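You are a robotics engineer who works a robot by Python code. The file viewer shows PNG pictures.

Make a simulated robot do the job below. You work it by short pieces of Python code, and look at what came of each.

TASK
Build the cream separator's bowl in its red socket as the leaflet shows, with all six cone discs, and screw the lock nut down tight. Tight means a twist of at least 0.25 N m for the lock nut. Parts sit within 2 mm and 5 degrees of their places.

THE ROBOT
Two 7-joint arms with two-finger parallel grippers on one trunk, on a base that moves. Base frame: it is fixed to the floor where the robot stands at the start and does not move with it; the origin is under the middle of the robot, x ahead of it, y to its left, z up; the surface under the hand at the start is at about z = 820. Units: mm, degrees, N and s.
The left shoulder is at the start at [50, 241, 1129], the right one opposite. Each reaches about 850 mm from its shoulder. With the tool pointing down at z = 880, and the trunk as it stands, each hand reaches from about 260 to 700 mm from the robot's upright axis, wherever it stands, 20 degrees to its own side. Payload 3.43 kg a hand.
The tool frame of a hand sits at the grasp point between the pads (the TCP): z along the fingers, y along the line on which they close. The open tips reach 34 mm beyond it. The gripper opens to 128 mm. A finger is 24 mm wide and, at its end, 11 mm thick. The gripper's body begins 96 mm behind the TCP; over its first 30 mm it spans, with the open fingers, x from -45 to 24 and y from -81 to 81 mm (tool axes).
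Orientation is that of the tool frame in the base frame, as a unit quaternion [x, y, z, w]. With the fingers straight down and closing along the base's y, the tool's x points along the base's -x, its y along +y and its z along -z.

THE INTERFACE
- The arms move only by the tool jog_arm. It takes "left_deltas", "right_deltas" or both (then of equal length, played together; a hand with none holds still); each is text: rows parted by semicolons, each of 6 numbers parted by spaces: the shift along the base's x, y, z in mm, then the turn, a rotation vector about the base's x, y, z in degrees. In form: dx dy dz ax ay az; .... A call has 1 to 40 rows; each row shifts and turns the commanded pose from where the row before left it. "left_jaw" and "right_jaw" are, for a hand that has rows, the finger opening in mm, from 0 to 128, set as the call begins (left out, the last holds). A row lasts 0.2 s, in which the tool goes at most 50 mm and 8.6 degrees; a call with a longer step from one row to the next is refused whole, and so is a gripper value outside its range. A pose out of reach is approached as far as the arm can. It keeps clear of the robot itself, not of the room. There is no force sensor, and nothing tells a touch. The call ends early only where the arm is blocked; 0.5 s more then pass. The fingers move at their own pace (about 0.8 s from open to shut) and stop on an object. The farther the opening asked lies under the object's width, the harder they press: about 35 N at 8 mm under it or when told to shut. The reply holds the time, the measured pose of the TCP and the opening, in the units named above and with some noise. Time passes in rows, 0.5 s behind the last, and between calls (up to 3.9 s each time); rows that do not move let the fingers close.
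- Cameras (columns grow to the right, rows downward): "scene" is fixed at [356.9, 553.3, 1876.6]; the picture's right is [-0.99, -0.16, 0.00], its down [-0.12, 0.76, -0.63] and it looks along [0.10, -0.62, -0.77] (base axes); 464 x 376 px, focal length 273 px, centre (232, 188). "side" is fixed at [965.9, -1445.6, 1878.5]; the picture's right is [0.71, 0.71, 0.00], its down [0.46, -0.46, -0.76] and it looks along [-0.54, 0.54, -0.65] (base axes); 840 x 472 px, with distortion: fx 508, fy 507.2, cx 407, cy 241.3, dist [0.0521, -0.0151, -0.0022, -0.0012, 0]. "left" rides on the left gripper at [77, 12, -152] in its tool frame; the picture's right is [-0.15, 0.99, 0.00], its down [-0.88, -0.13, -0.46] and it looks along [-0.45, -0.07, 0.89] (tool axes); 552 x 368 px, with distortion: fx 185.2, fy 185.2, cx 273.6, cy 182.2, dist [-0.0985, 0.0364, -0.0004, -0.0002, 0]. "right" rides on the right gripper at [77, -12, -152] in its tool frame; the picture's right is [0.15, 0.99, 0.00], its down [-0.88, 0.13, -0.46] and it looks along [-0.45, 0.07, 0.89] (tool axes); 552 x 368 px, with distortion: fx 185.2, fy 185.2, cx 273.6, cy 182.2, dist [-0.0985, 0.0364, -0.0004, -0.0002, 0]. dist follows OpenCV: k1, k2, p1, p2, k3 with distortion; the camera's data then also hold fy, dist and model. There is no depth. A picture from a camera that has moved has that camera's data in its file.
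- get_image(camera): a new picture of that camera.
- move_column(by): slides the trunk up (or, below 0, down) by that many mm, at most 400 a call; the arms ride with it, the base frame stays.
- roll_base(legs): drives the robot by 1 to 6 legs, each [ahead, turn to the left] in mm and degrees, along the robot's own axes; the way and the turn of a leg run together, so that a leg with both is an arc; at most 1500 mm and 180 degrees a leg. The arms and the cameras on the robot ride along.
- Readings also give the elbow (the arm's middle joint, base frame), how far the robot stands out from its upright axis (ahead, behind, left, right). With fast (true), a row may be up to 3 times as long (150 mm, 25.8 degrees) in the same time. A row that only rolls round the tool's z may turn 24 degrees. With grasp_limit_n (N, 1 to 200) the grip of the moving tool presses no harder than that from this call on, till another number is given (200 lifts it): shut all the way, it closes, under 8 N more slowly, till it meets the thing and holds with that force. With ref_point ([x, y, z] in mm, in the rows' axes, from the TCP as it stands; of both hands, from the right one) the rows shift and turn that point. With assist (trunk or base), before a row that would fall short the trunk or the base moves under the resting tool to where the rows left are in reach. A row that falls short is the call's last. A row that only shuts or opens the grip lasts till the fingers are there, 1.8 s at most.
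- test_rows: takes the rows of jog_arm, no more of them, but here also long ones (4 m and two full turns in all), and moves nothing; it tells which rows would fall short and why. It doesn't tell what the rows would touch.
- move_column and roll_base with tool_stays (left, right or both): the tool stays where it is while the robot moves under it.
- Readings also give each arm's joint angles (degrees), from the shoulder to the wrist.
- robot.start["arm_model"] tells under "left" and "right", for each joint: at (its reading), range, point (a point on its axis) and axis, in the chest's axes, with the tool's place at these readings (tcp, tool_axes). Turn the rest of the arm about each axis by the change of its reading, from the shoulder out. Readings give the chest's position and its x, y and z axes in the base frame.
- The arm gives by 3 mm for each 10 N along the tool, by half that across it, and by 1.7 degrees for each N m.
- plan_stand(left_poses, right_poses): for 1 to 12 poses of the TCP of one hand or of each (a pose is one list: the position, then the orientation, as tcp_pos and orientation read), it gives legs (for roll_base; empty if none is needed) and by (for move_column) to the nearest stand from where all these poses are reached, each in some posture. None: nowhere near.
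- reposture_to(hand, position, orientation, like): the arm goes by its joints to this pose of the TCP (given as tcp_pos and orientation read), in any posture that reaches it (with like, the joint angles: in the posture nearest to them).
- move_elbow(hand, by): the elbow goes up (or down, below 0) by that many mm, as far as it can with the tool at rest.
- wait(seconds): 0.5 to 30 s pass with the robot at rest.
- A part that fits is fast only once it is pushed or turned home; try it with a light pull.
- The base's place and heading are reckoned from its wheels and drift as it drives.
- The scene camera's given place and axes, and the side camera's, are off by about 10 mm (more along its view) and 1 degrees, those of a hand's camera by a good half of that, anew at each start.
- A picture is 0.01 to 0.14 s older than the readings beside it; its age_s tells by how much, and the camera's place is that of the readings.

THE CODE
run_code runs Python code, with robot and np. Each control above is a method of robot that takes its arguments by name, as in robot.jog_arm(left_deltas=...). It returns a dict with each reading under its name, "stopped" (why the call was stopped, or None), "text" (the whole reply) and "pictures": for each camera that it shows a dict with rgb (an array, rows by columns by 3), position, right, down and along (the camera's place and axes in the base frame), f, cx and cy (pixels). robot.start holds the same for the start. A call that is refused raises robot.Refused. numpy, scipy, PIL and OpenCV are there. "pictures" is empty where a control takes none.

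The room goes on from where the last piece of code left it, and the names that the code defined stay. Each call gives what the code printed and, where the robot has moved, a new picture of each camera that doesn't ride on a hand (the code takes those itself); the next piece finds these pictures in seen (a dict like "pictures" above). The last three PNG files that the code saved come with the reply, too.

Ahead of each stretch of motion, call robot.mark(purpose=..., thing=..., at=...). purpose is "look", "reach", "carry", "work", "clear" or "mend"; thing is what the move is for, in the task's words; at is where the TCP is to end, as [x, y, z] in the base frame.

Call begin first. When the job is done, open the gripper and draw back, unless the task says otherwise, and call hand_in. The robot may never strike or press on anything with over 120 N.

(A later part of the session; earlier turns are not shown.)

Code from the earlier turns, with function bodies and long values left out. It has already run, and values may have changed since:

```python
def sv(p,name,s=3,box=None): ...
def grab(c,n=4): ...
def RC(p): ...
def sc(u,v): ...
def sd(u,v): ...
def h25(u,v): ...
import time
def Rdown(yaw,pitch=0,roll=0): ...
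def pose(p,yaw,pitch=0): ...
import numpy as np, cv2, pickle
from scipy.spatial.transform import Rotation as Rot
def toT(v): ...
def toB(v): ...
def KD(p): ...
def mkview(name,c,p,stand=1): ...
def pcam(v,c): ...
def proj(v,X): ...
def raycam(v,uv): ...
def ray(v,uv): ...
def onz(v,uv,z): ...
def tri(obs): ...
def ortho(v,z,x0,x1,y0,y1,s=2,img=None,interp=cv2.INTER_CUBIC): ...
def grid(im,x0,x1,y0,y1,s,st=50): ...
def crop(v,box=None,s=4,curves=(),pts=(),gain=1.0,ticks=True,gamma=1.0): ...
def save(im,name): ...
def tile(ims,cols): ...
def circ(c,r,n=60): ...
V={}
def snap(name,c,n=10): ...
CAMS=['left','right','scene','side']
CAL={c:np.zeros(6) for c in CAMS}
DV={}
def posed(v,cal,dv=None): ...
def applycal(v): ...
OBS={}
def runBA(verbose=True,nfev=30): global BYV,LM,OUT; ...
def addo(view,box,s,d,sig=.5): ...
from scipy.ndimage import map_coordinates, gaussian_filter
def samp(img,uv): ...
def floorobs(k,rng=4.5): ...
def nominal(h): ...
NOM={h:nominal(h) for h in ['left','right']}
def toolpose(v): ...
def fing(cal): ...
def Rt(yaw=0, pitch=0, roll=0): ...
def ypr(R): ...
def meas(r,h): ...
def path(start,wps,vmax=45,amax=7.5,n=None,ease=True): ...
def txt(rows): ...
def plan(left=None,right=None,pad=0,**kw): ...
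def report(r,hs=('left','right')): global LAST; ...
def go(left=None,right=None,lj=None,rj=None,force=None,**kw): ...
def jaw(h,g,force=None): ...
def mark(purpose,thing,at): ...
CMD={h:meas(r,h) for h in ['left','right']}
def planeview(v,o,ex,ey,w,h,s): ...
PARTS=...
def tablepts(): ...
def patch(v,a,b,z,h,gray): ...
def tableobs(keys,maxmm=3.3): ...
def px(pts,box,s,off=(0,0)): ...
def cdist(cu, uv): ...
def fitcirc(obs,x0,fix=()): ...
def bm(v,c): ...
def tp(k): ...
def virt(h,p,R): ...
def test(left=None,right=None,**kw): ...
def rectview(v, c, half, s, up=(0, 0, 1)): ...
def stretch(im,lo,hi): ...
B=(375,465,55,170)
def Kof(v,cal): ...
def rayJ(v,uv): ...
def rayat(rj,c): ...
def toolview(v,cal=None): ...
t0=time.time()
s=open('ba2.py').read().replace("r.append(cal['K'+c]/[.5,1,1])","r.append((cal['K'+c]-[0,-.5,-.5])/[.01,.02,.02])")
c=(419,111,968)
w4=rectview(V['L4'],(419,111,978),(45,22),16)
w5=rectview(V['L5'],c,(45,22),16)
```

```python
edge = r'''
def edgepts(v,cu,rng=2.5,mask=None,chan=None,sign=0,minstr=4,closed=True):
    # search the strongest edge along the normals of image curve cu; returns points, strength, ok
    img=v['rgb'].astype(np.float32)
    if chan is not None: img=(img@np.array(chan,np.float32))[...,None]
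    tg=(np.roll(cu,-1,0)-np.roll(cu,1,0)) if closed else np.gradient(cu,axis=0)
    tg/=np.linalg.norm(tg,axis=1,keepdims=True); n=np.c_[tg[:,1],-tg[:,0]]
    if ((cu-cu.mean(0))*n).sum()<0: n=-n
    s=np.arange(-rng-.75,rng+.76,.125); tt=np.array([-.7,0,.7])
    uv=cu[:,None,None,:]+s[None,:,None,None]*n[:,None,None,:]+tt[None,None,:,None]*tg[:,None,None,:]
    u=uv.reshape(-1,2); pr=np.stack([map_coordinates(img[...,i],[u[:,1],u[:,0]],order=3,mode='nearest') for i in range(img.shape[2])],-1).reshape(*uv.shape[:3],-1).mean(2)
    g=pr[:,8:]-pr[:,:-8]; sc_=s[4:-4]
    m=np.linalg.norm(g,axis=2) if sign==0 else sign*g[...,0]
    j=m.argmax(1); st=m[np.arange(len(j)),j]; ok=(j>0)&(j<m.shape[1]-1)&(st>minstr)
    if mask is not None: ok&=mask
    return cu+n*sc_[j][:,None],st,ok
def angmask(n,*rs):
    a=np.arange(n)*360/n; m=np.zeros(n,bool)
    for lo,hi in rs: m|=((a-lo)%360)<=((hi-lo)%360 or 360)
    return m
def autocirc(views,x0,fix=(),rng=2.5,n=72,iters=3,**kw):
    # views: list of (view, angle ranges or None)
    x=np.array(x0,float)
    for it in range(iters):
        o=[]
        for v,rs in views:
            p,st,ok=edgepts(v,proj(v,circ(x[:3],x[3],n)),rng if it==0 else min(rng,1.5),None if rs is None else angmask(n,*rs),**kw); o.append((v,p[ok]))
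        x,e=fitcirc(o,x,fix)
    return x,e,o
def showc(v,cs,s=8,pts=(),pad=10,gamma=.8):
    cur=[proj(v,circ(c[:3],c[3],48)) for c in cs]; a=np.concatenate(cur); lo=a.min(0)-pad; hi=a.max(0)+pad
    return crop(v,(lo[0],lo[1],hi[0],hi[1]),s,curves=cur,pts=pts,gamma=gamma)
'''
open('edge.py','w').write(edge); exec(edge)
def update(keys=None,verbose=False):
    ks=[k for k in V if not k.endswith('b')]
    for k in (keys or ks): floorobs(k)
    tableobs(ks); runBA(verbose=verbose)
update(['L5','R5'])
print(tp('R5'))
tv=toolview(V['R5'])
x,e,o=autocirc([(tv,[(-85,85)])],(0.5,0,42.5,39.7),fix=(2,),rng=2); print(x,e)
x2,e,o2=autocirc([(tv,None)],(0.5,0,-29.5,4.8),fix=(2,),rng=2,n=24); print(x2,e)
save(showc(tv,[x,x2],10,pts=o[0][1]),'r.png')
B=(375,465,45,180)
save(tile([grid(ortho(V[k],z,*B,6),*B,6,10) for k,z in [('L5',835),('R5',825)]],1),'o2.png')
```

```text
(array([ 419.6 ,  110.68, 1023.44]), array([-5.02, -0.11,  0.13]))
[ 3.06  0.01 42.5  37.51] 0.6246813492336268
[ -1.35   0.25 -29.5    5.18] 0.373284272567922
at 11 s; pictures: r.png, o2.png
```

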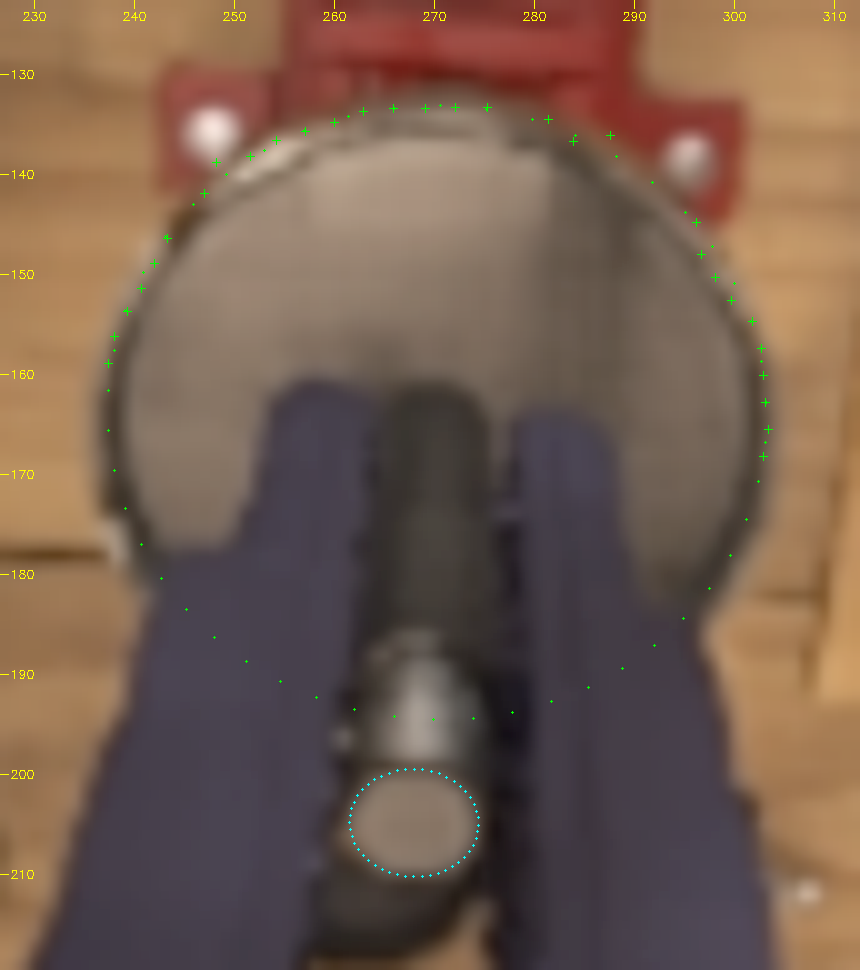

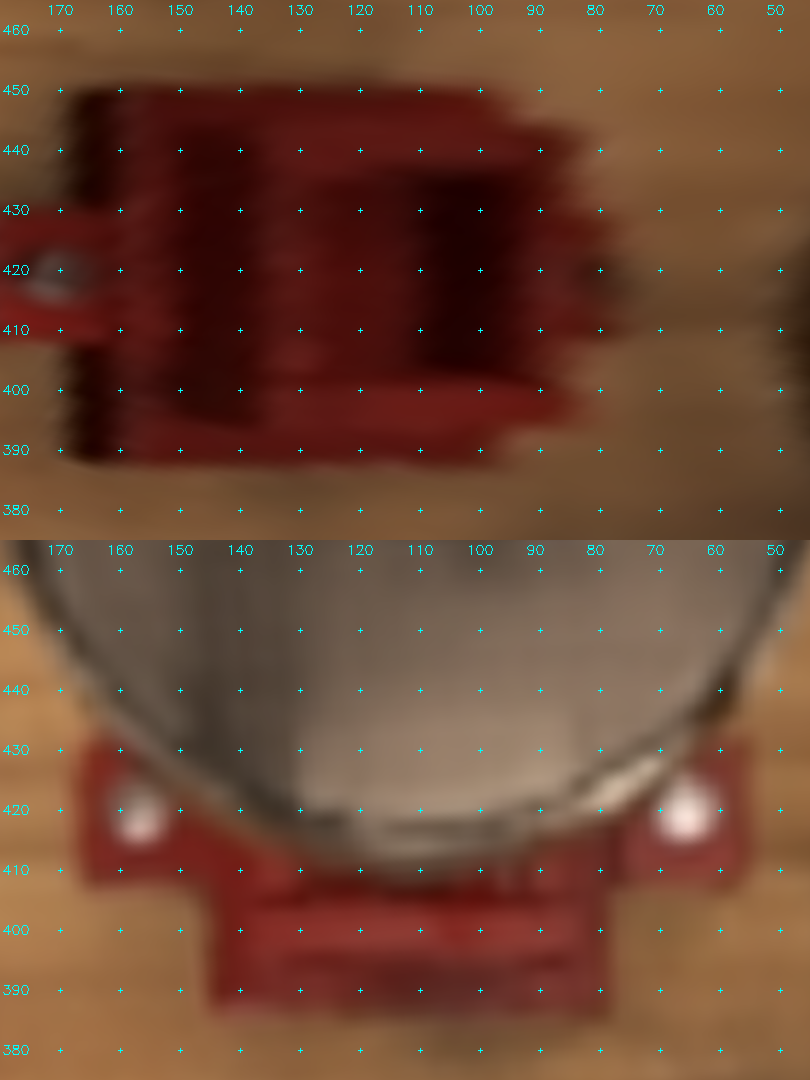

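```python
go(right=[((418.7,111.1,907),Rt(-5))],vmax=40)
snap('L6','left'); snap('R6','right'); update(['R6'])
t,yp=tp('R6'); print(t,yp)
def basec(t): return [(t[0]-.6,t[1],t[2]-42.5,39.7),(t[0]-.6,t[1],t[2]-56.5,39.7)]
def sq(c,h,n=10):
    u=np.linspace(-h,h,n); o=np.full(n,h)
    return np.array(c)+np.c_[np.r_[u,o,-u,-o],np.r_[-o,u,o,-u],np.zeros(4*n)]
w=rectview(V['L6'],(419,111,850),(70,45),9)
save(crop(w,None,1,curves=[proj(w,circ(c[:3],c[3])) for c in basec(t)]+[proj(w,sq((419.1,111.3,825),32.5))],gamma=.7,ticks=False),'l.png')
B=(365,470,45,180)
save(tile([grid(ortho(V['R6'],z,*B,6),*B,6,10) for z in [825,t[2]-42.5]],2),'o2.png')
```

```text
right t=12.6 pos [420.48 112.03 906.1 ] ypr [-5.01 -0.14  0.09] err [ 1.78  0.93 -0.9 ] [ 0.1   0.13 -0.02] gap 13.4 q [95.6, -4.0, -92.9, 89.0, -84.3, 86.7, -82.3]
chest [59.3, -9.3, 1129.0]
[420.15 111.88 906.81] [-4.95 -0.06  0.05]
at 13 s; pictures: scene, side, l.png, o2.png
```

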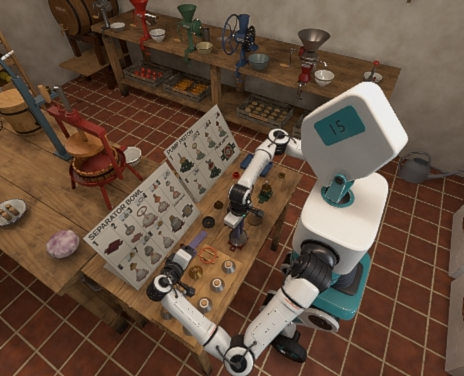

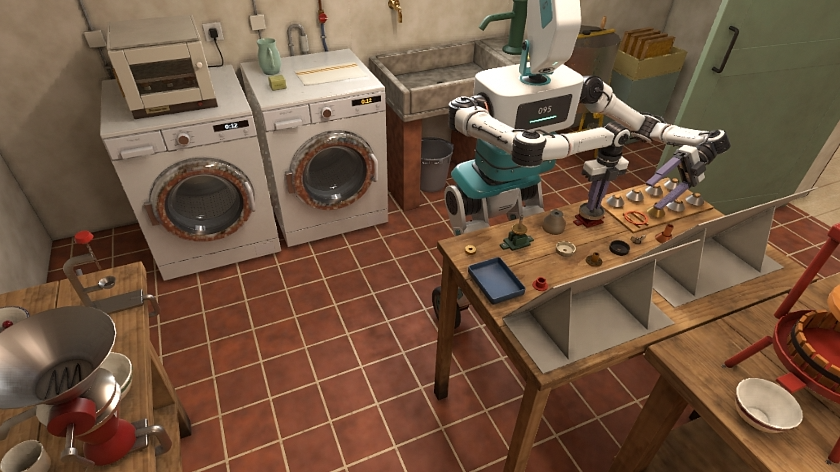

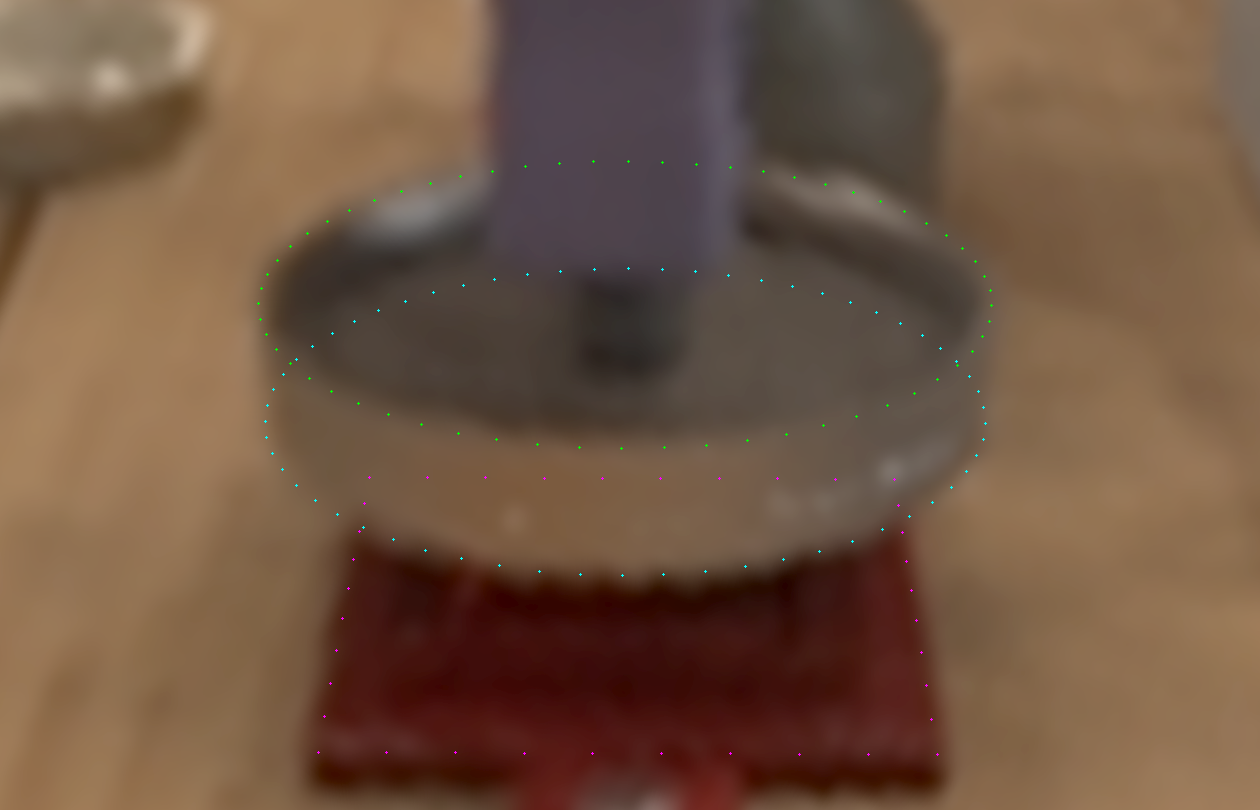

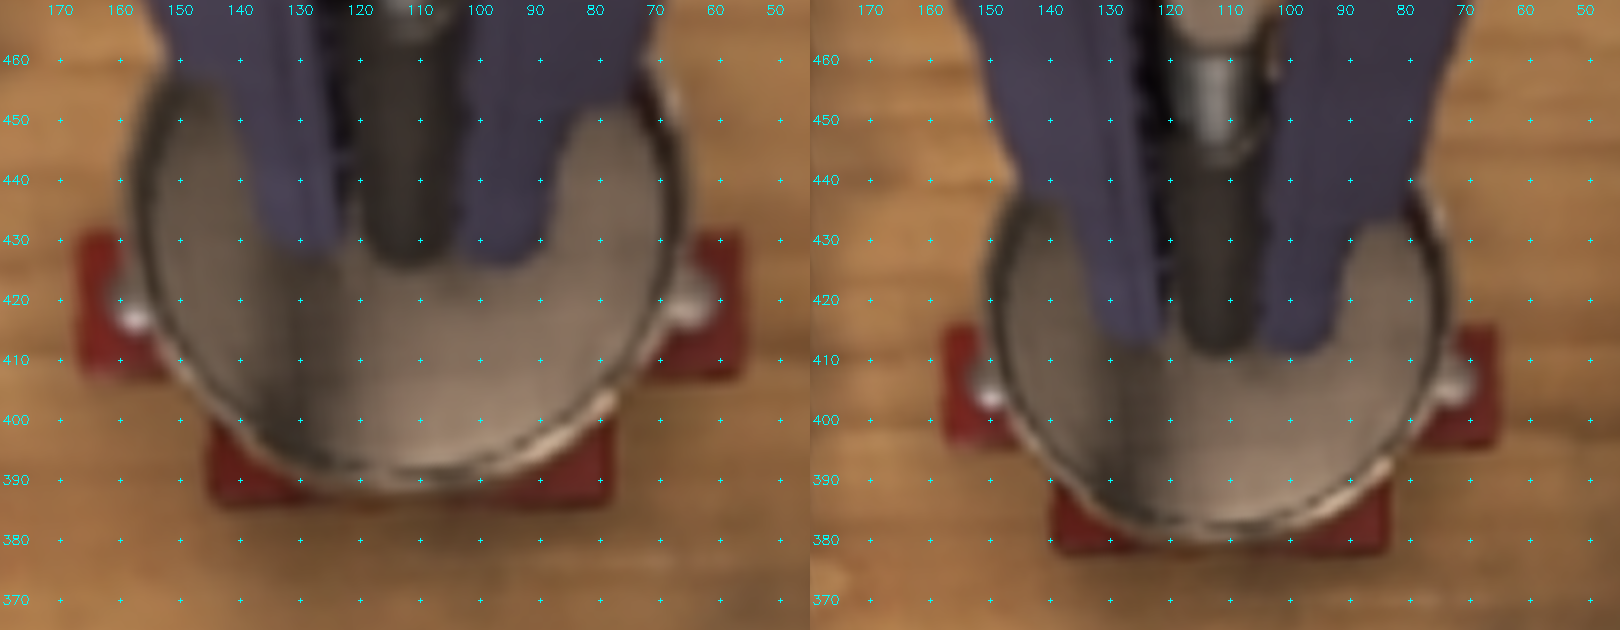

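```python
go(right=[((418.7,110.8,891),Rt(-5))],vmax=8)
snap('L7','left'); snap('R7','right'); update(['R7'])
t,yp=tp('R7'); print(t,yp)
w=rectview(V['L7'],(419,111,850),(70,45),9)
save(crop(w,None,1,curves=[proj(w,circ(c[:3],c[3])) for c in basec(t)]+[proj(w,sq((419.1,111.3,825),32.5))],gamma=.7,ticks=False),'l.png')
B=(365,470,45,180)
save(tile([grid(ortho(V['R7'],z,*B,6),*B,6,10) for z in [825,t[2]-42.5]],2),'o2.png')
```

```text
right t=13.7 pos [420.61 110.58 893.5 ] ypr [-5.02 -0.11 -0.03] err [ 1.91 -0.22  2.5 ] [-0.02  0.11 -0.02] gap 13.4 q [94.4, -4.0, -94.2, 89.1, -85.5, 85.6, -82.2]
chest [58.9, -9.2, 1129.1]
[419.71 111.5  893.44] [-4.93 -0.03  0.01]
at 14 s; pictures: scene, side, l.png, o2.png
```

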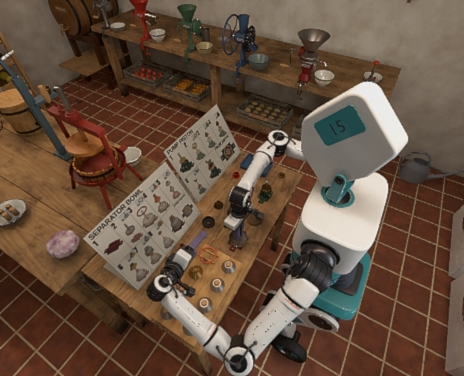

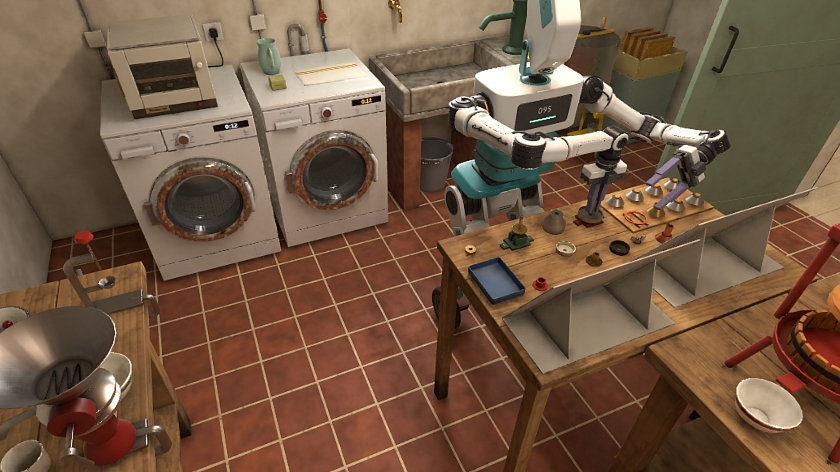

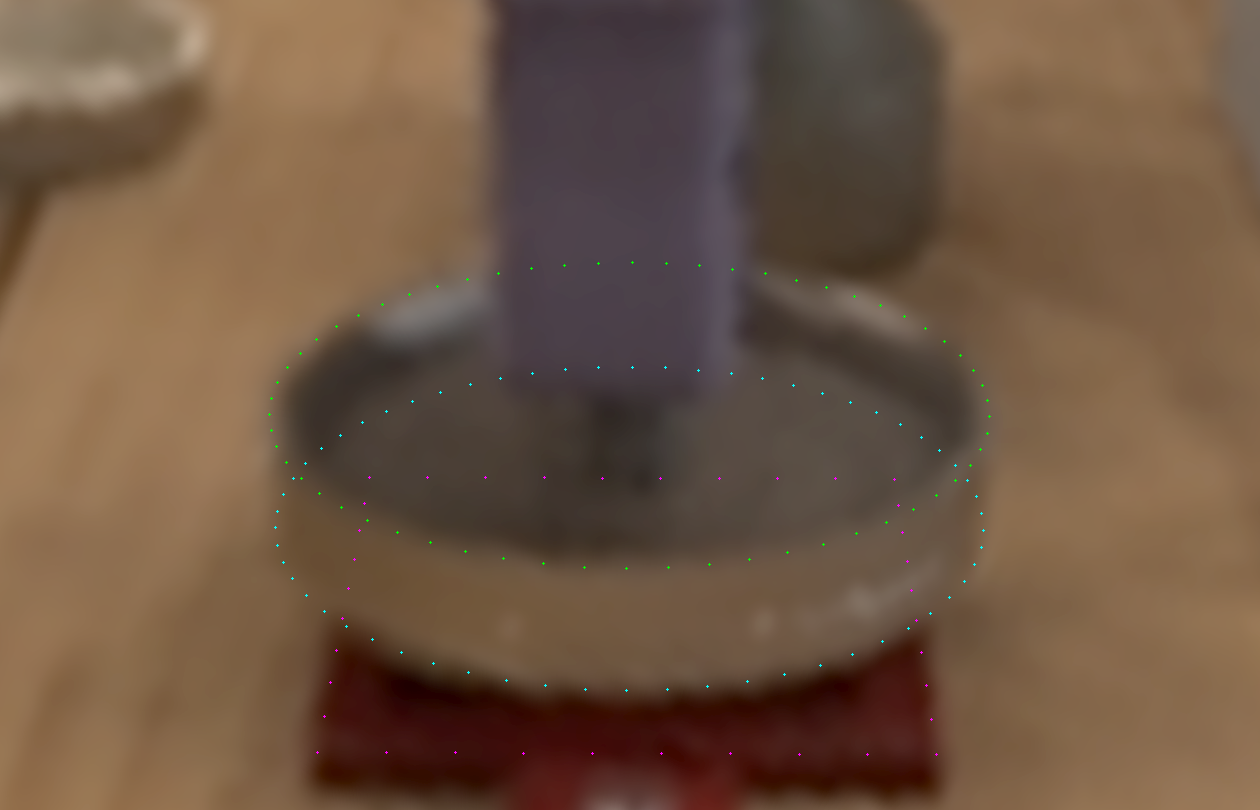

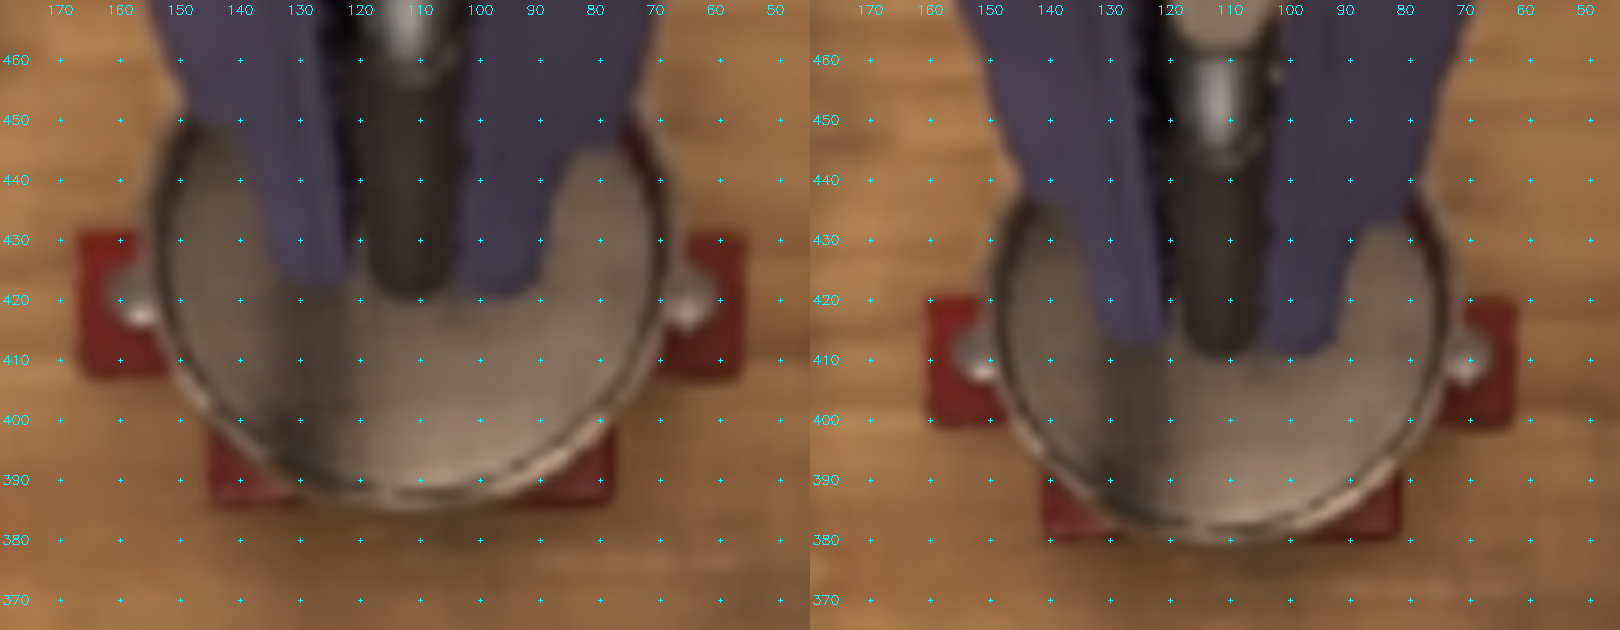

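```python
fit2 = r'''
def silh(v,cs,n=64):
    # convex outline in the picture of a set of horizontal circles (a,b,z,r)
    pts=np.concatenate([proj(v,circ(c[:3],c[3],n)) for c in cs]).astype(np.float32)
    from scipy.spatial import ConvexHull
    P=np.concatenate([proj(v,circ(c[:3],c[3],n)) for c in cs]); return P[ConvexHull(P).vertices]
def resamp(cu,step=2.0):
    c=np.r_[cu,cu[:1]]; s=np.r_[0,np.cumsum(np.linalg.norm(np.diff(c,axis=0),axis=1))]
    u=np.linspace(0,s[-1],max(int(s[-1]/step),12),endpoint=False); return np.c_[np.interp(u,s,c[:,0]),np.interp(u,s,c[:,1])]
def ridge(v,c,n=72,rng=5,chan=(1,-1.45,0),mask=None):
    cu=proj(v,circ(c[:3],c[3],n)); tg=np.roll(cu,-1,0)-np.roll(cu,1,0); tg/=np.linalg.norm(tg,axis=1,keepdims=True); nn=np.c_[tg[:,1],-tg[:,0]]
    img=v['rgb'].astype(np.float32)@np.array(chan,np.float32); s=np.arange(-rng,rng+.01,.25)
    pr=samp(img,cu[:,None]+s[None,:,None]*nn[:,None]); bg=np.maximum(pr[:,0],pr[:,-1]); top=pr.max(1)
    w=np.clip(pr-(bg+.35*(top-bg))[:,None],0,None); ok=top-bg>20
    if mask is not None: ok&=mask
    d=(w*s).sum(1)/(w.sum(1)+1e-9); wid=(pr>((bg+top)/2)[:,None]).sum(1)*.25
    return (cu+nn*d[:,None])[ok],wid[ok]
'''
open('fit2.py','w').write(fit2); exec(fit2)
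x=np.array([490.5,241.2,839,33.5]); ks=['L3','L5','R2','R4','R5','R6','R7']
for it in range(3):
    o=[(V[k],ridge(V[k],x)[0]) for k in ks]; x,e=fitcirc(o,x)
print(x,e,[len(q[1]) for q in o]); RING=x.copy()
for k in ['R6','R7','R4']: print(k,np.median(ridge(V[k],x)[1]))
save(tile([showc(V[k],[x+[0,0,0,2.5],x-[0,0,0,2.5]],8,pts=o[ks.index(k)][1],pad=14) for k in ['L5','R7','R2','R4']],2),'o1.png')
w=rectview(V['L5'],x[:3],(55,35),12); save(crop(w,None,1,ticks=False,gamma=.8),'o2.png')
```

```text
[490.17 241.24 840.77  32.94] 0.21679805336322105 [72, 72, 72, 72, 72, 72, 72]
R6 4.75
R7 4.75
R4 3.875
at 14 s; pictures: o1.png, o2.png
```

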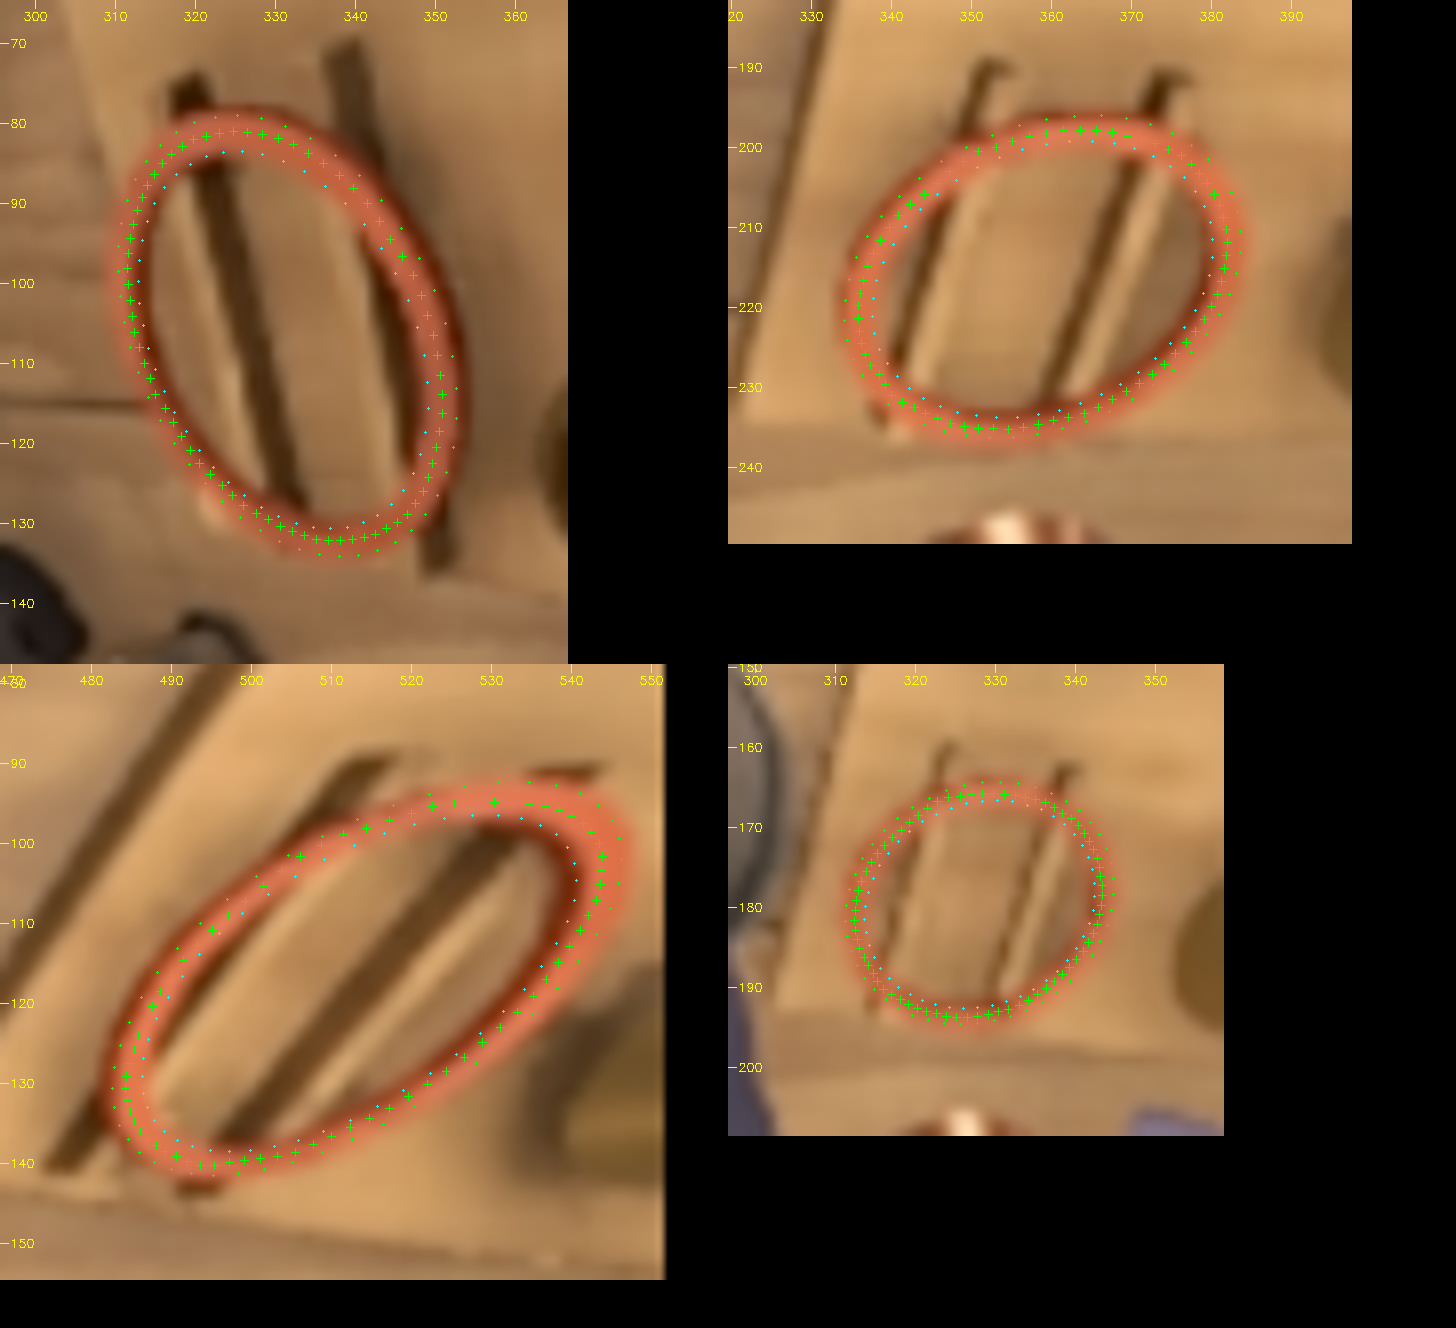

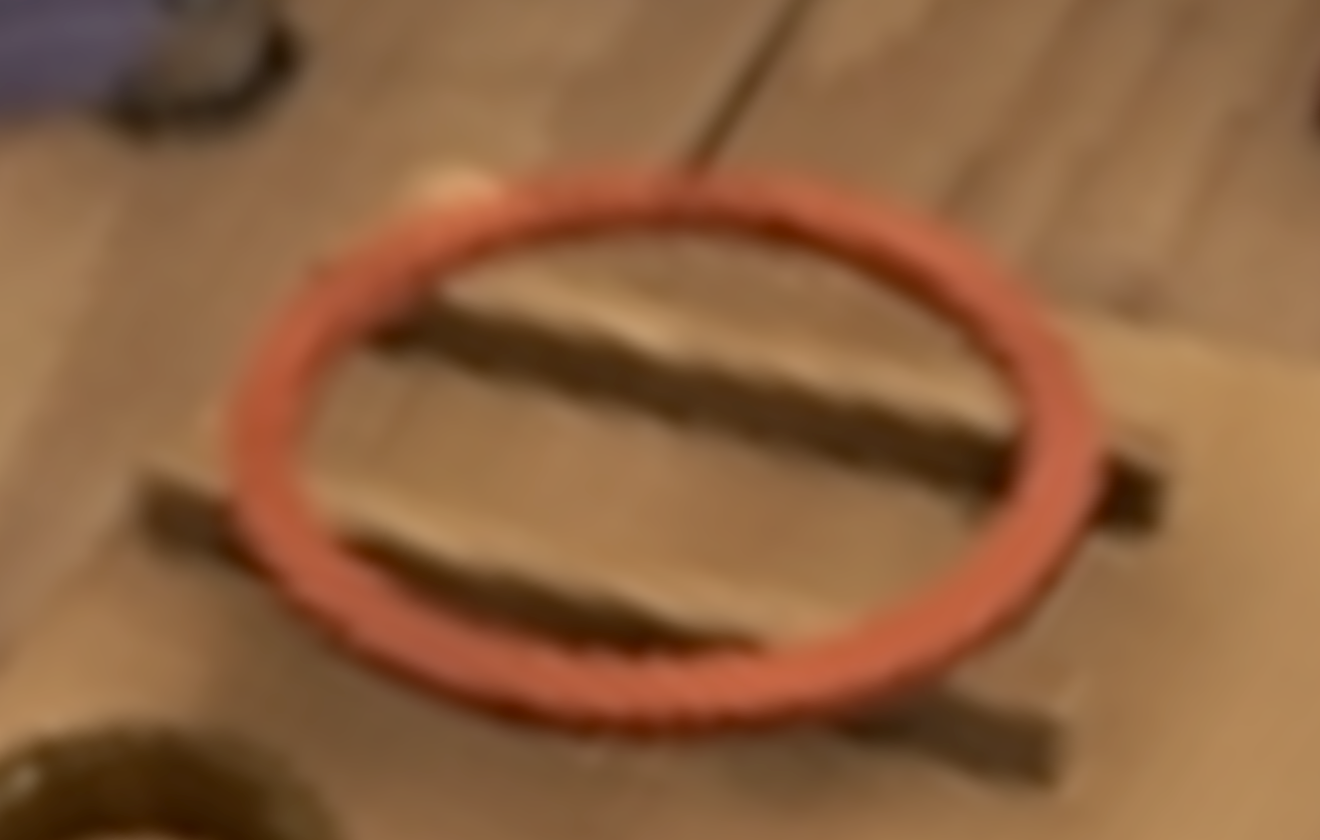

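```python
PR=((505,-22,950),Rt(0,14,55))
v=virt('right',*PR); print(v['t'],proj(v,[[419,111,922],[419,111,843],[459,111,850],[379,111,850],[490,241,840]]))
wr=[((419,110,975),Rt(-5)),((460,40,985),Rt(0,5,15)),PR]
wl=[((492,245,935),Rt(0)),((490.2,241.4,869.5),Rt(0))]
test(left=wl,right=wr)
save(crop(V['R1'],None,1.5,pts=proj(v,[[419,111,922],[419,111,843],[459,111,850],[379,111,850],[490,241,840]])),'o1.png')
```

```text
[ 405.42 -152.06 1009.97] [[333.46  93.83]
 [287.42  72.38]
 [281.35 100.53]
 [302.29  43.89]
 [304.36 115.37]]
every row is in reach
at 14 s; pictures: scene, side, o1.png
```

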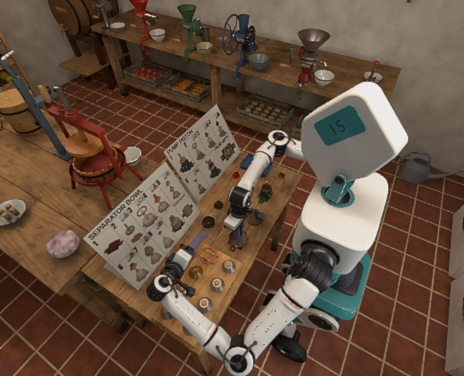

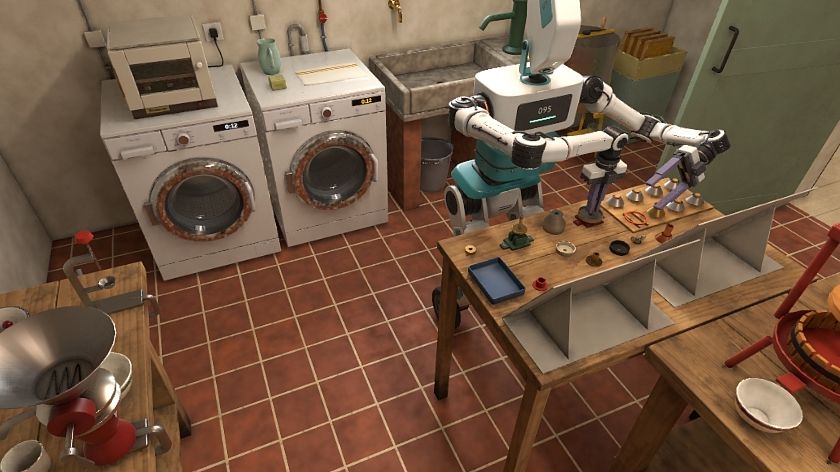

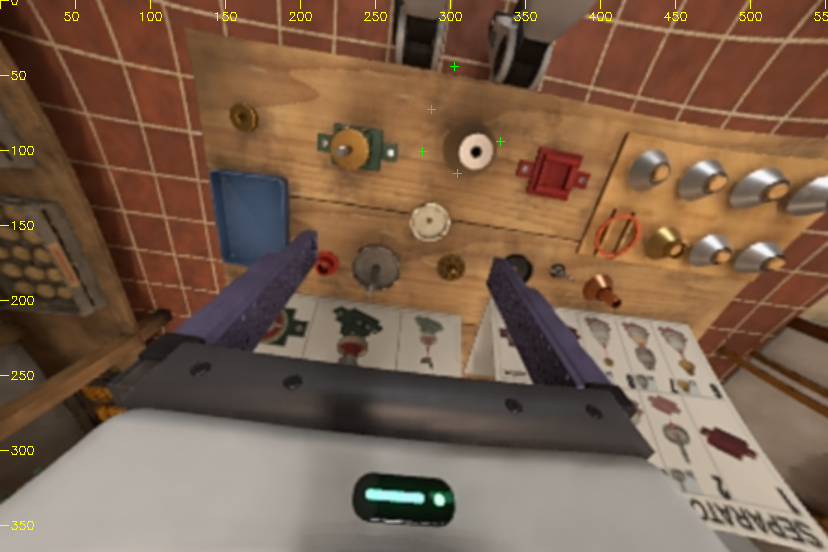

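```python
mark("clear","bowl base",PR[0])
jaw('right',34)
mark("reach","rubber ring",wl[-1][0])
go(left=wl,right=wr,lj=82,rj=88)
snap('L8','left'); snap('R8','right'); update(['L8','R8'])
print(tp('L8'),tp('R8'))
x=RING.copy(); p,_=ridge(V['L8'],x,rng=6); print(fitcirc([(V['L8'],p)],x,fix=(2,)))
save(crop(V['L8'],(180,110,380,250),7,curves=[proj(V['L8'],circ(x[:3],x[3]))]),'l.png')
w=rectview(V['R8'],(430,150,870),(110,70),6); save(crop(w,None,1,ticks=False,gamma=.8,curves=[proj(w,circ((419.1,111.4,851),39.7)),proj(w,circ((419.1,111.4,922.5),5,12))]),'r.png')
```

```text
right t=14.6 pos [420.83 111.41 892.1 ] ypr [-5.01 -0.14  0.09] err [2.13 0.61 1.1 ] [ 0.1   0.13 -0.02] gap 33.6 q [94.2, -3.9, -94.3, 89.3, -85.7, 85.3, -82.1]
chest [59.1, -9.3, 1129.0]
left t=17.3 pos [491.53 240.31 868.6 ] ypr [ 0.02 -0.11 -0.02] err [ 1.33 -1.09 -0.9 ] [-0.02  0.11  0.02] gap 82.0 q [67.2, 49.3, -65.9, 109.7, -101.7, 100.8, -123.8]
right t=17.3 pos [507.21 -20.71 951.5 ] ypr [-0.05 14.12 55.03] err [2.21 1.29 1.5 ] [ 0.03 -0.12 -0.05] gap 88.7 q [67.5, 51.5, -71.7, 113.4, -77.1, 44.3, -138.0]
chest [58.9, -9.3, 1129.5]
(array([490.27, 241.66, 869.57]), array([ 0.05, -0.04, -0.09])) (array([506.41, -21.15, 950.24]), array([-0.07, 14.07, 54.95]))
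(array([490.29, 241.77, 840.77,  33.25]), np.float64(0.08998128132454046))
at 17 s; pictures: scene, side, l.png, r.png
```

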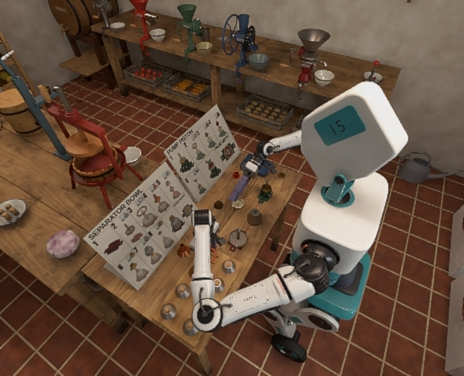

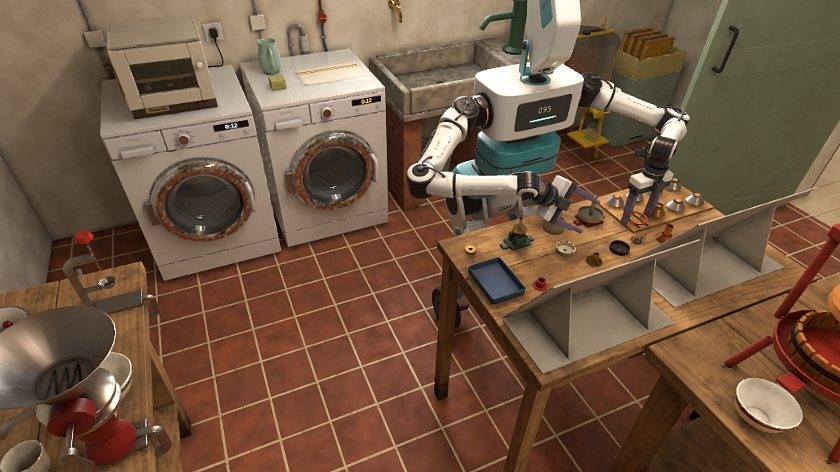

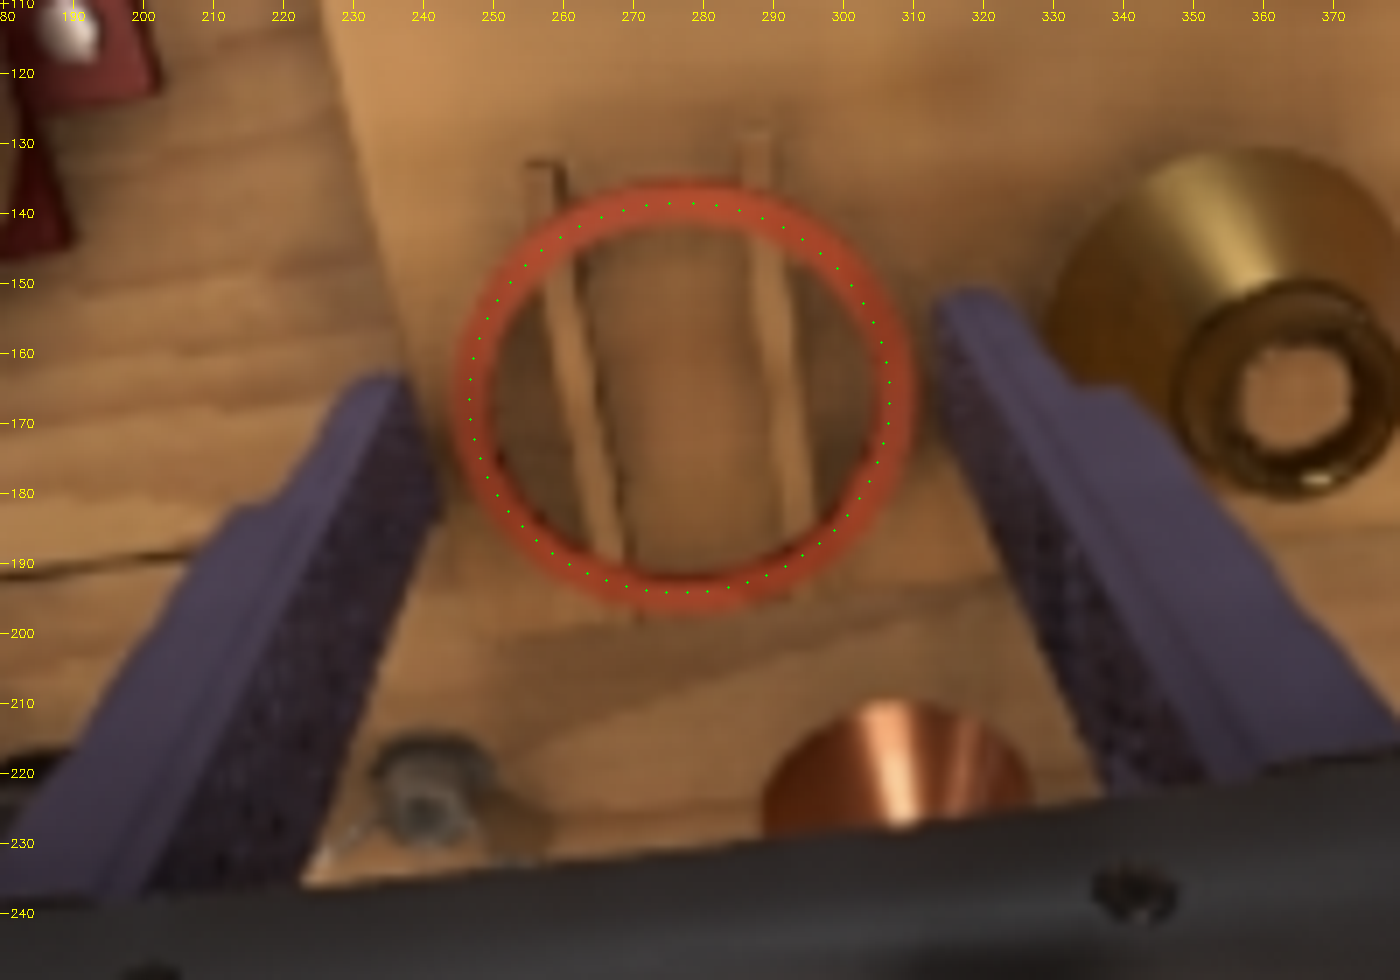

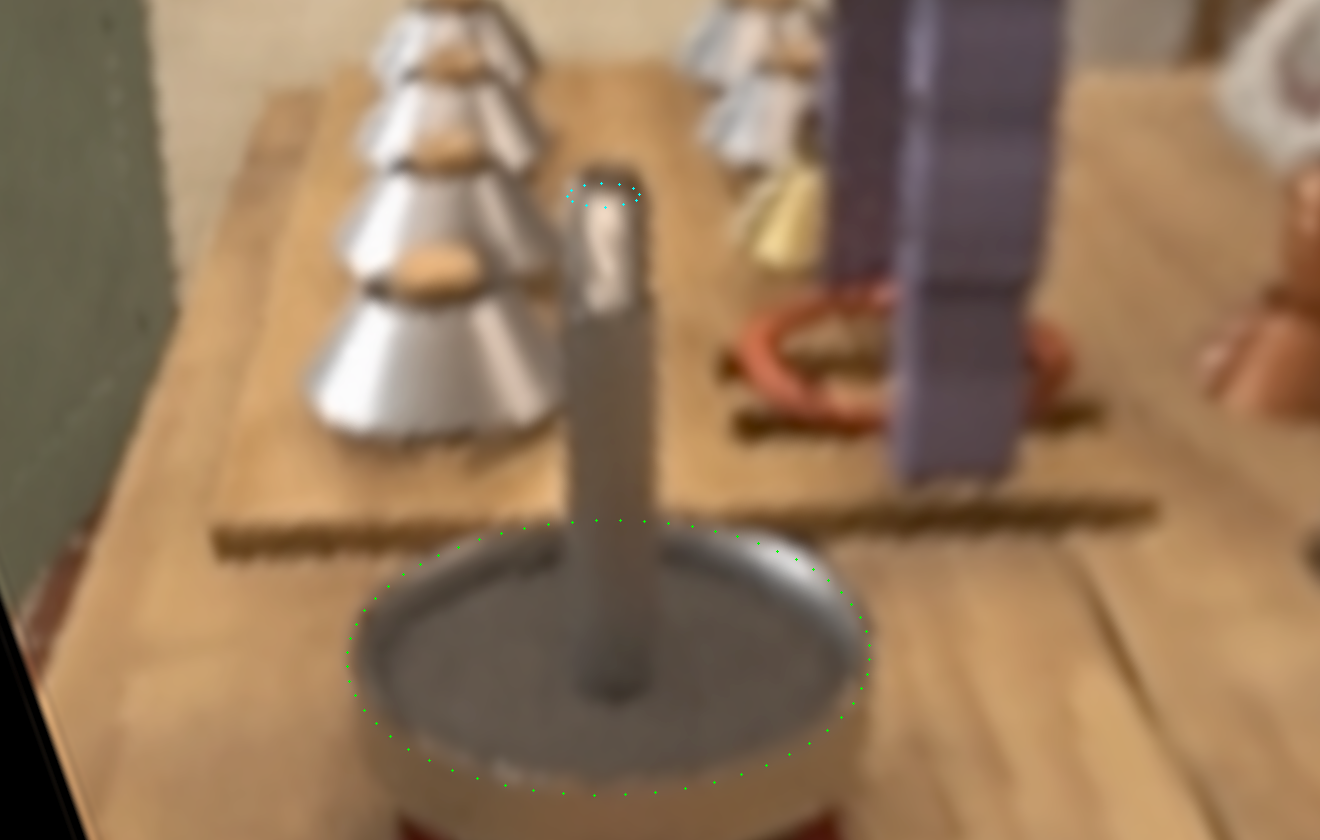

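```python
jaw('left',0,force=10)
snap('L8b','left')
tv=toolview(V['L8b']); x=np.array([0,0,28.8,33.2]); p,_=ridge(tv,x,rng=5); print(fitcirc([(tv,p)],x,fix=(2,)))
save(crop(tv,(180,110,380,250),7,curves=[proj(tv,circ(x[:3],x[3]))]),'l.png')
```

```text
left t=18.5 pos [491.61 241.2  869.3 ] ypr [ 0.02 -0.09 -0.13] err [ 1.41 -0.2  -0.2 ] [-0.13  0.09  0.02] gap 71.5 q [67.1, 49.3, -65.9, 109.9, -101.7, 100.8, -123.7]
chest [59.1, -9.3, 1129.5]
(array([-0.63, -0.7 , 28.8 , 33.26]), np.float64(0.10060410853017719))
at 19 s; pictures: scene, side, l.png
```

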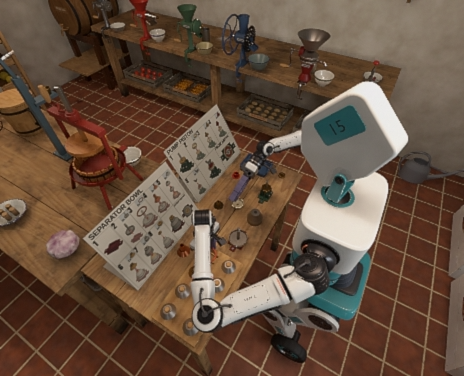

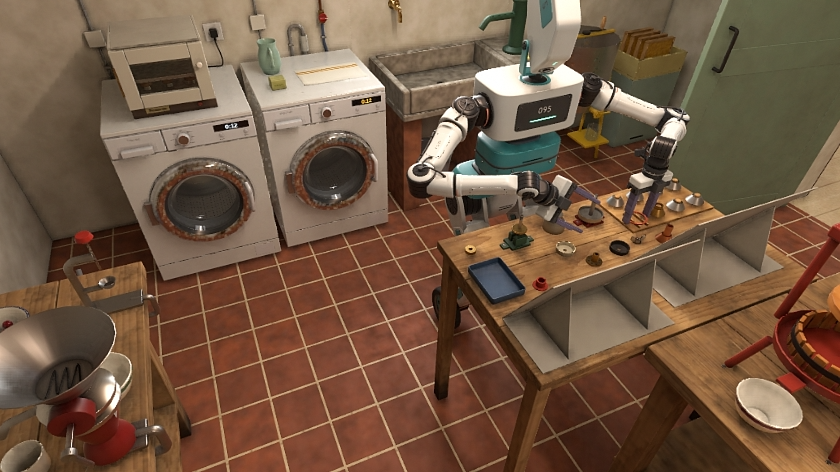

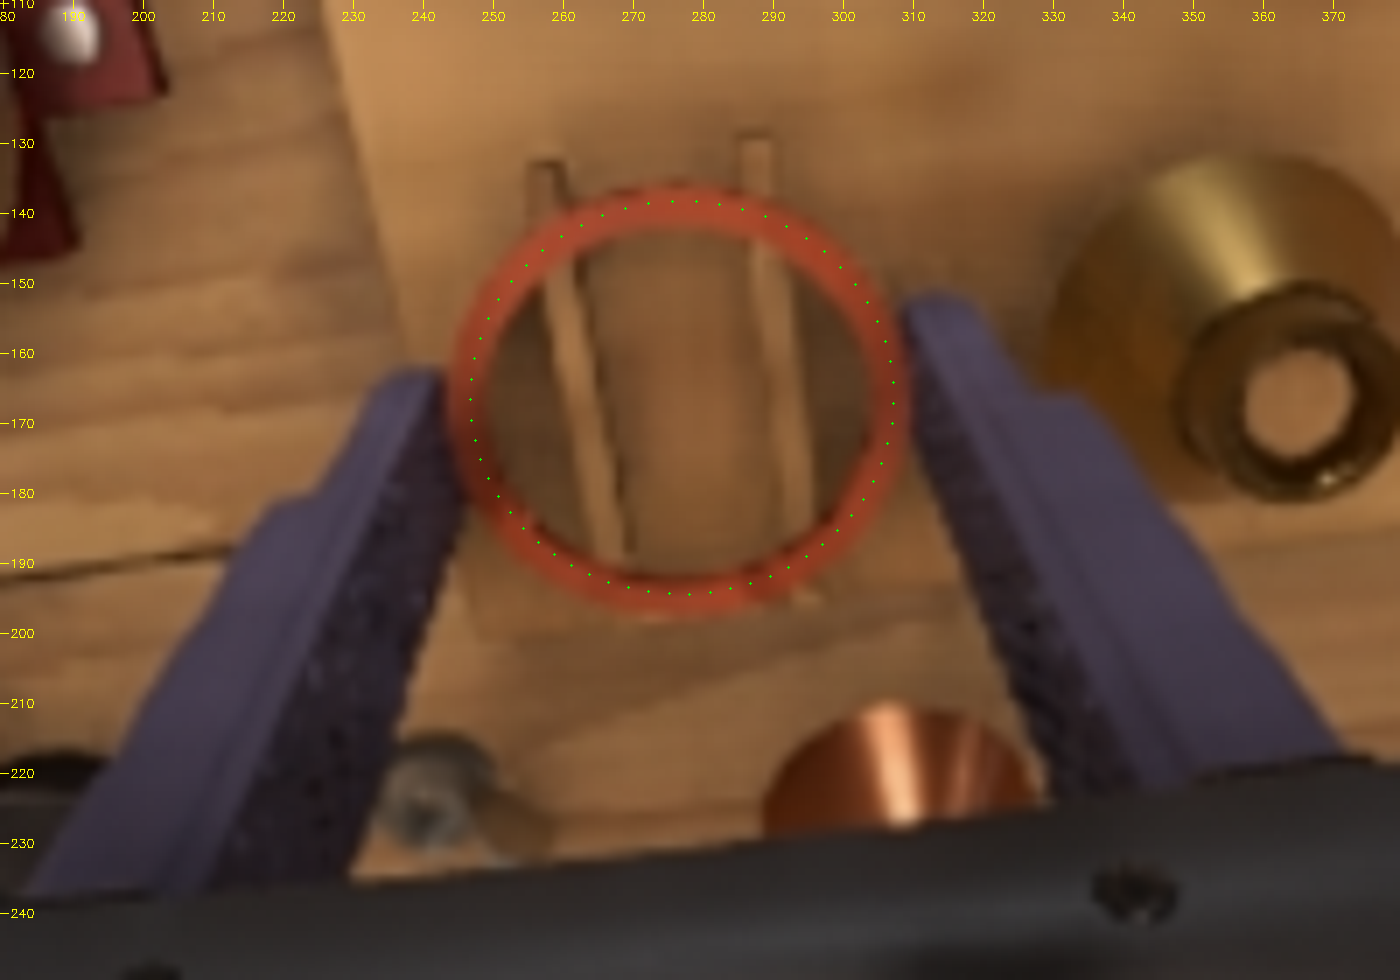

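```python
mark("carry","rubber ring",(418.6,112,886))
go(left=[((489,239,905),Rt(0)),((455,175,972),Rt(0)),((420,114,972),Rt(0)),((418.6,112,930),Rt(0)),((418.6,112,892),Rt(0))],vmax=38)
snap('L9','left'); snap('R9','right'); update(['L9','R9'])
t,yp=tp('L9'); print(t,yp)
x=np.array([419,111.4,863,33.2])
for it in range(2):
    o=[(V['L9'],ridge(V['L9'],x,rng=5)[0]),(V['R9'],ridge(V['R9'],x,rng=4)[0])]; x,e=fitcirc(o,x)
print(x,e)
save(crop(V['L9'],(200,110,350,240),8,curves=[proj(V['L9'],circ(x[:3],x[3])),proj(V['L9'],circ((419.1,111.4,851),39.7)),proj(V['L9'],circ((419.1,111.4,925),5,12)),proj(V['L9'],circ((419.1,111.4,843),7,12))],gamma=.7),'l.png')
w=rectview(V['R9'],(419,111,875),(70,65),9); save(crop(w,None,1,ticks=False,gamma=.8,curves=[proj(w,circ(x[:3],x[3])),proj(w,circ((419.1,111.4,851),39.7)),proj(w,circ((419.1,111.4,925),5,12))]),'r.png')
```

```text
left t=20.7 pos [418.08 111.86 890.4 ] ypr [ 0.02 -0.23 -0.04] err [-0.52 -0.14 -1.6 ] [-0.04  0.23  0.02] gap 71.5 q [85.9, 33.9, -86.5, 119.7, -92.2, 92.7, -94.3]
chest [59.1, -11.7, 1131.3]
[417.64 112.25 891.04] [ 0.09 -0.17 -0.04]
[417.75 111.65 863.39  33.15] 0.17890824856260937
at 21 s; pictures: scene, side, l.png, r.png
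```

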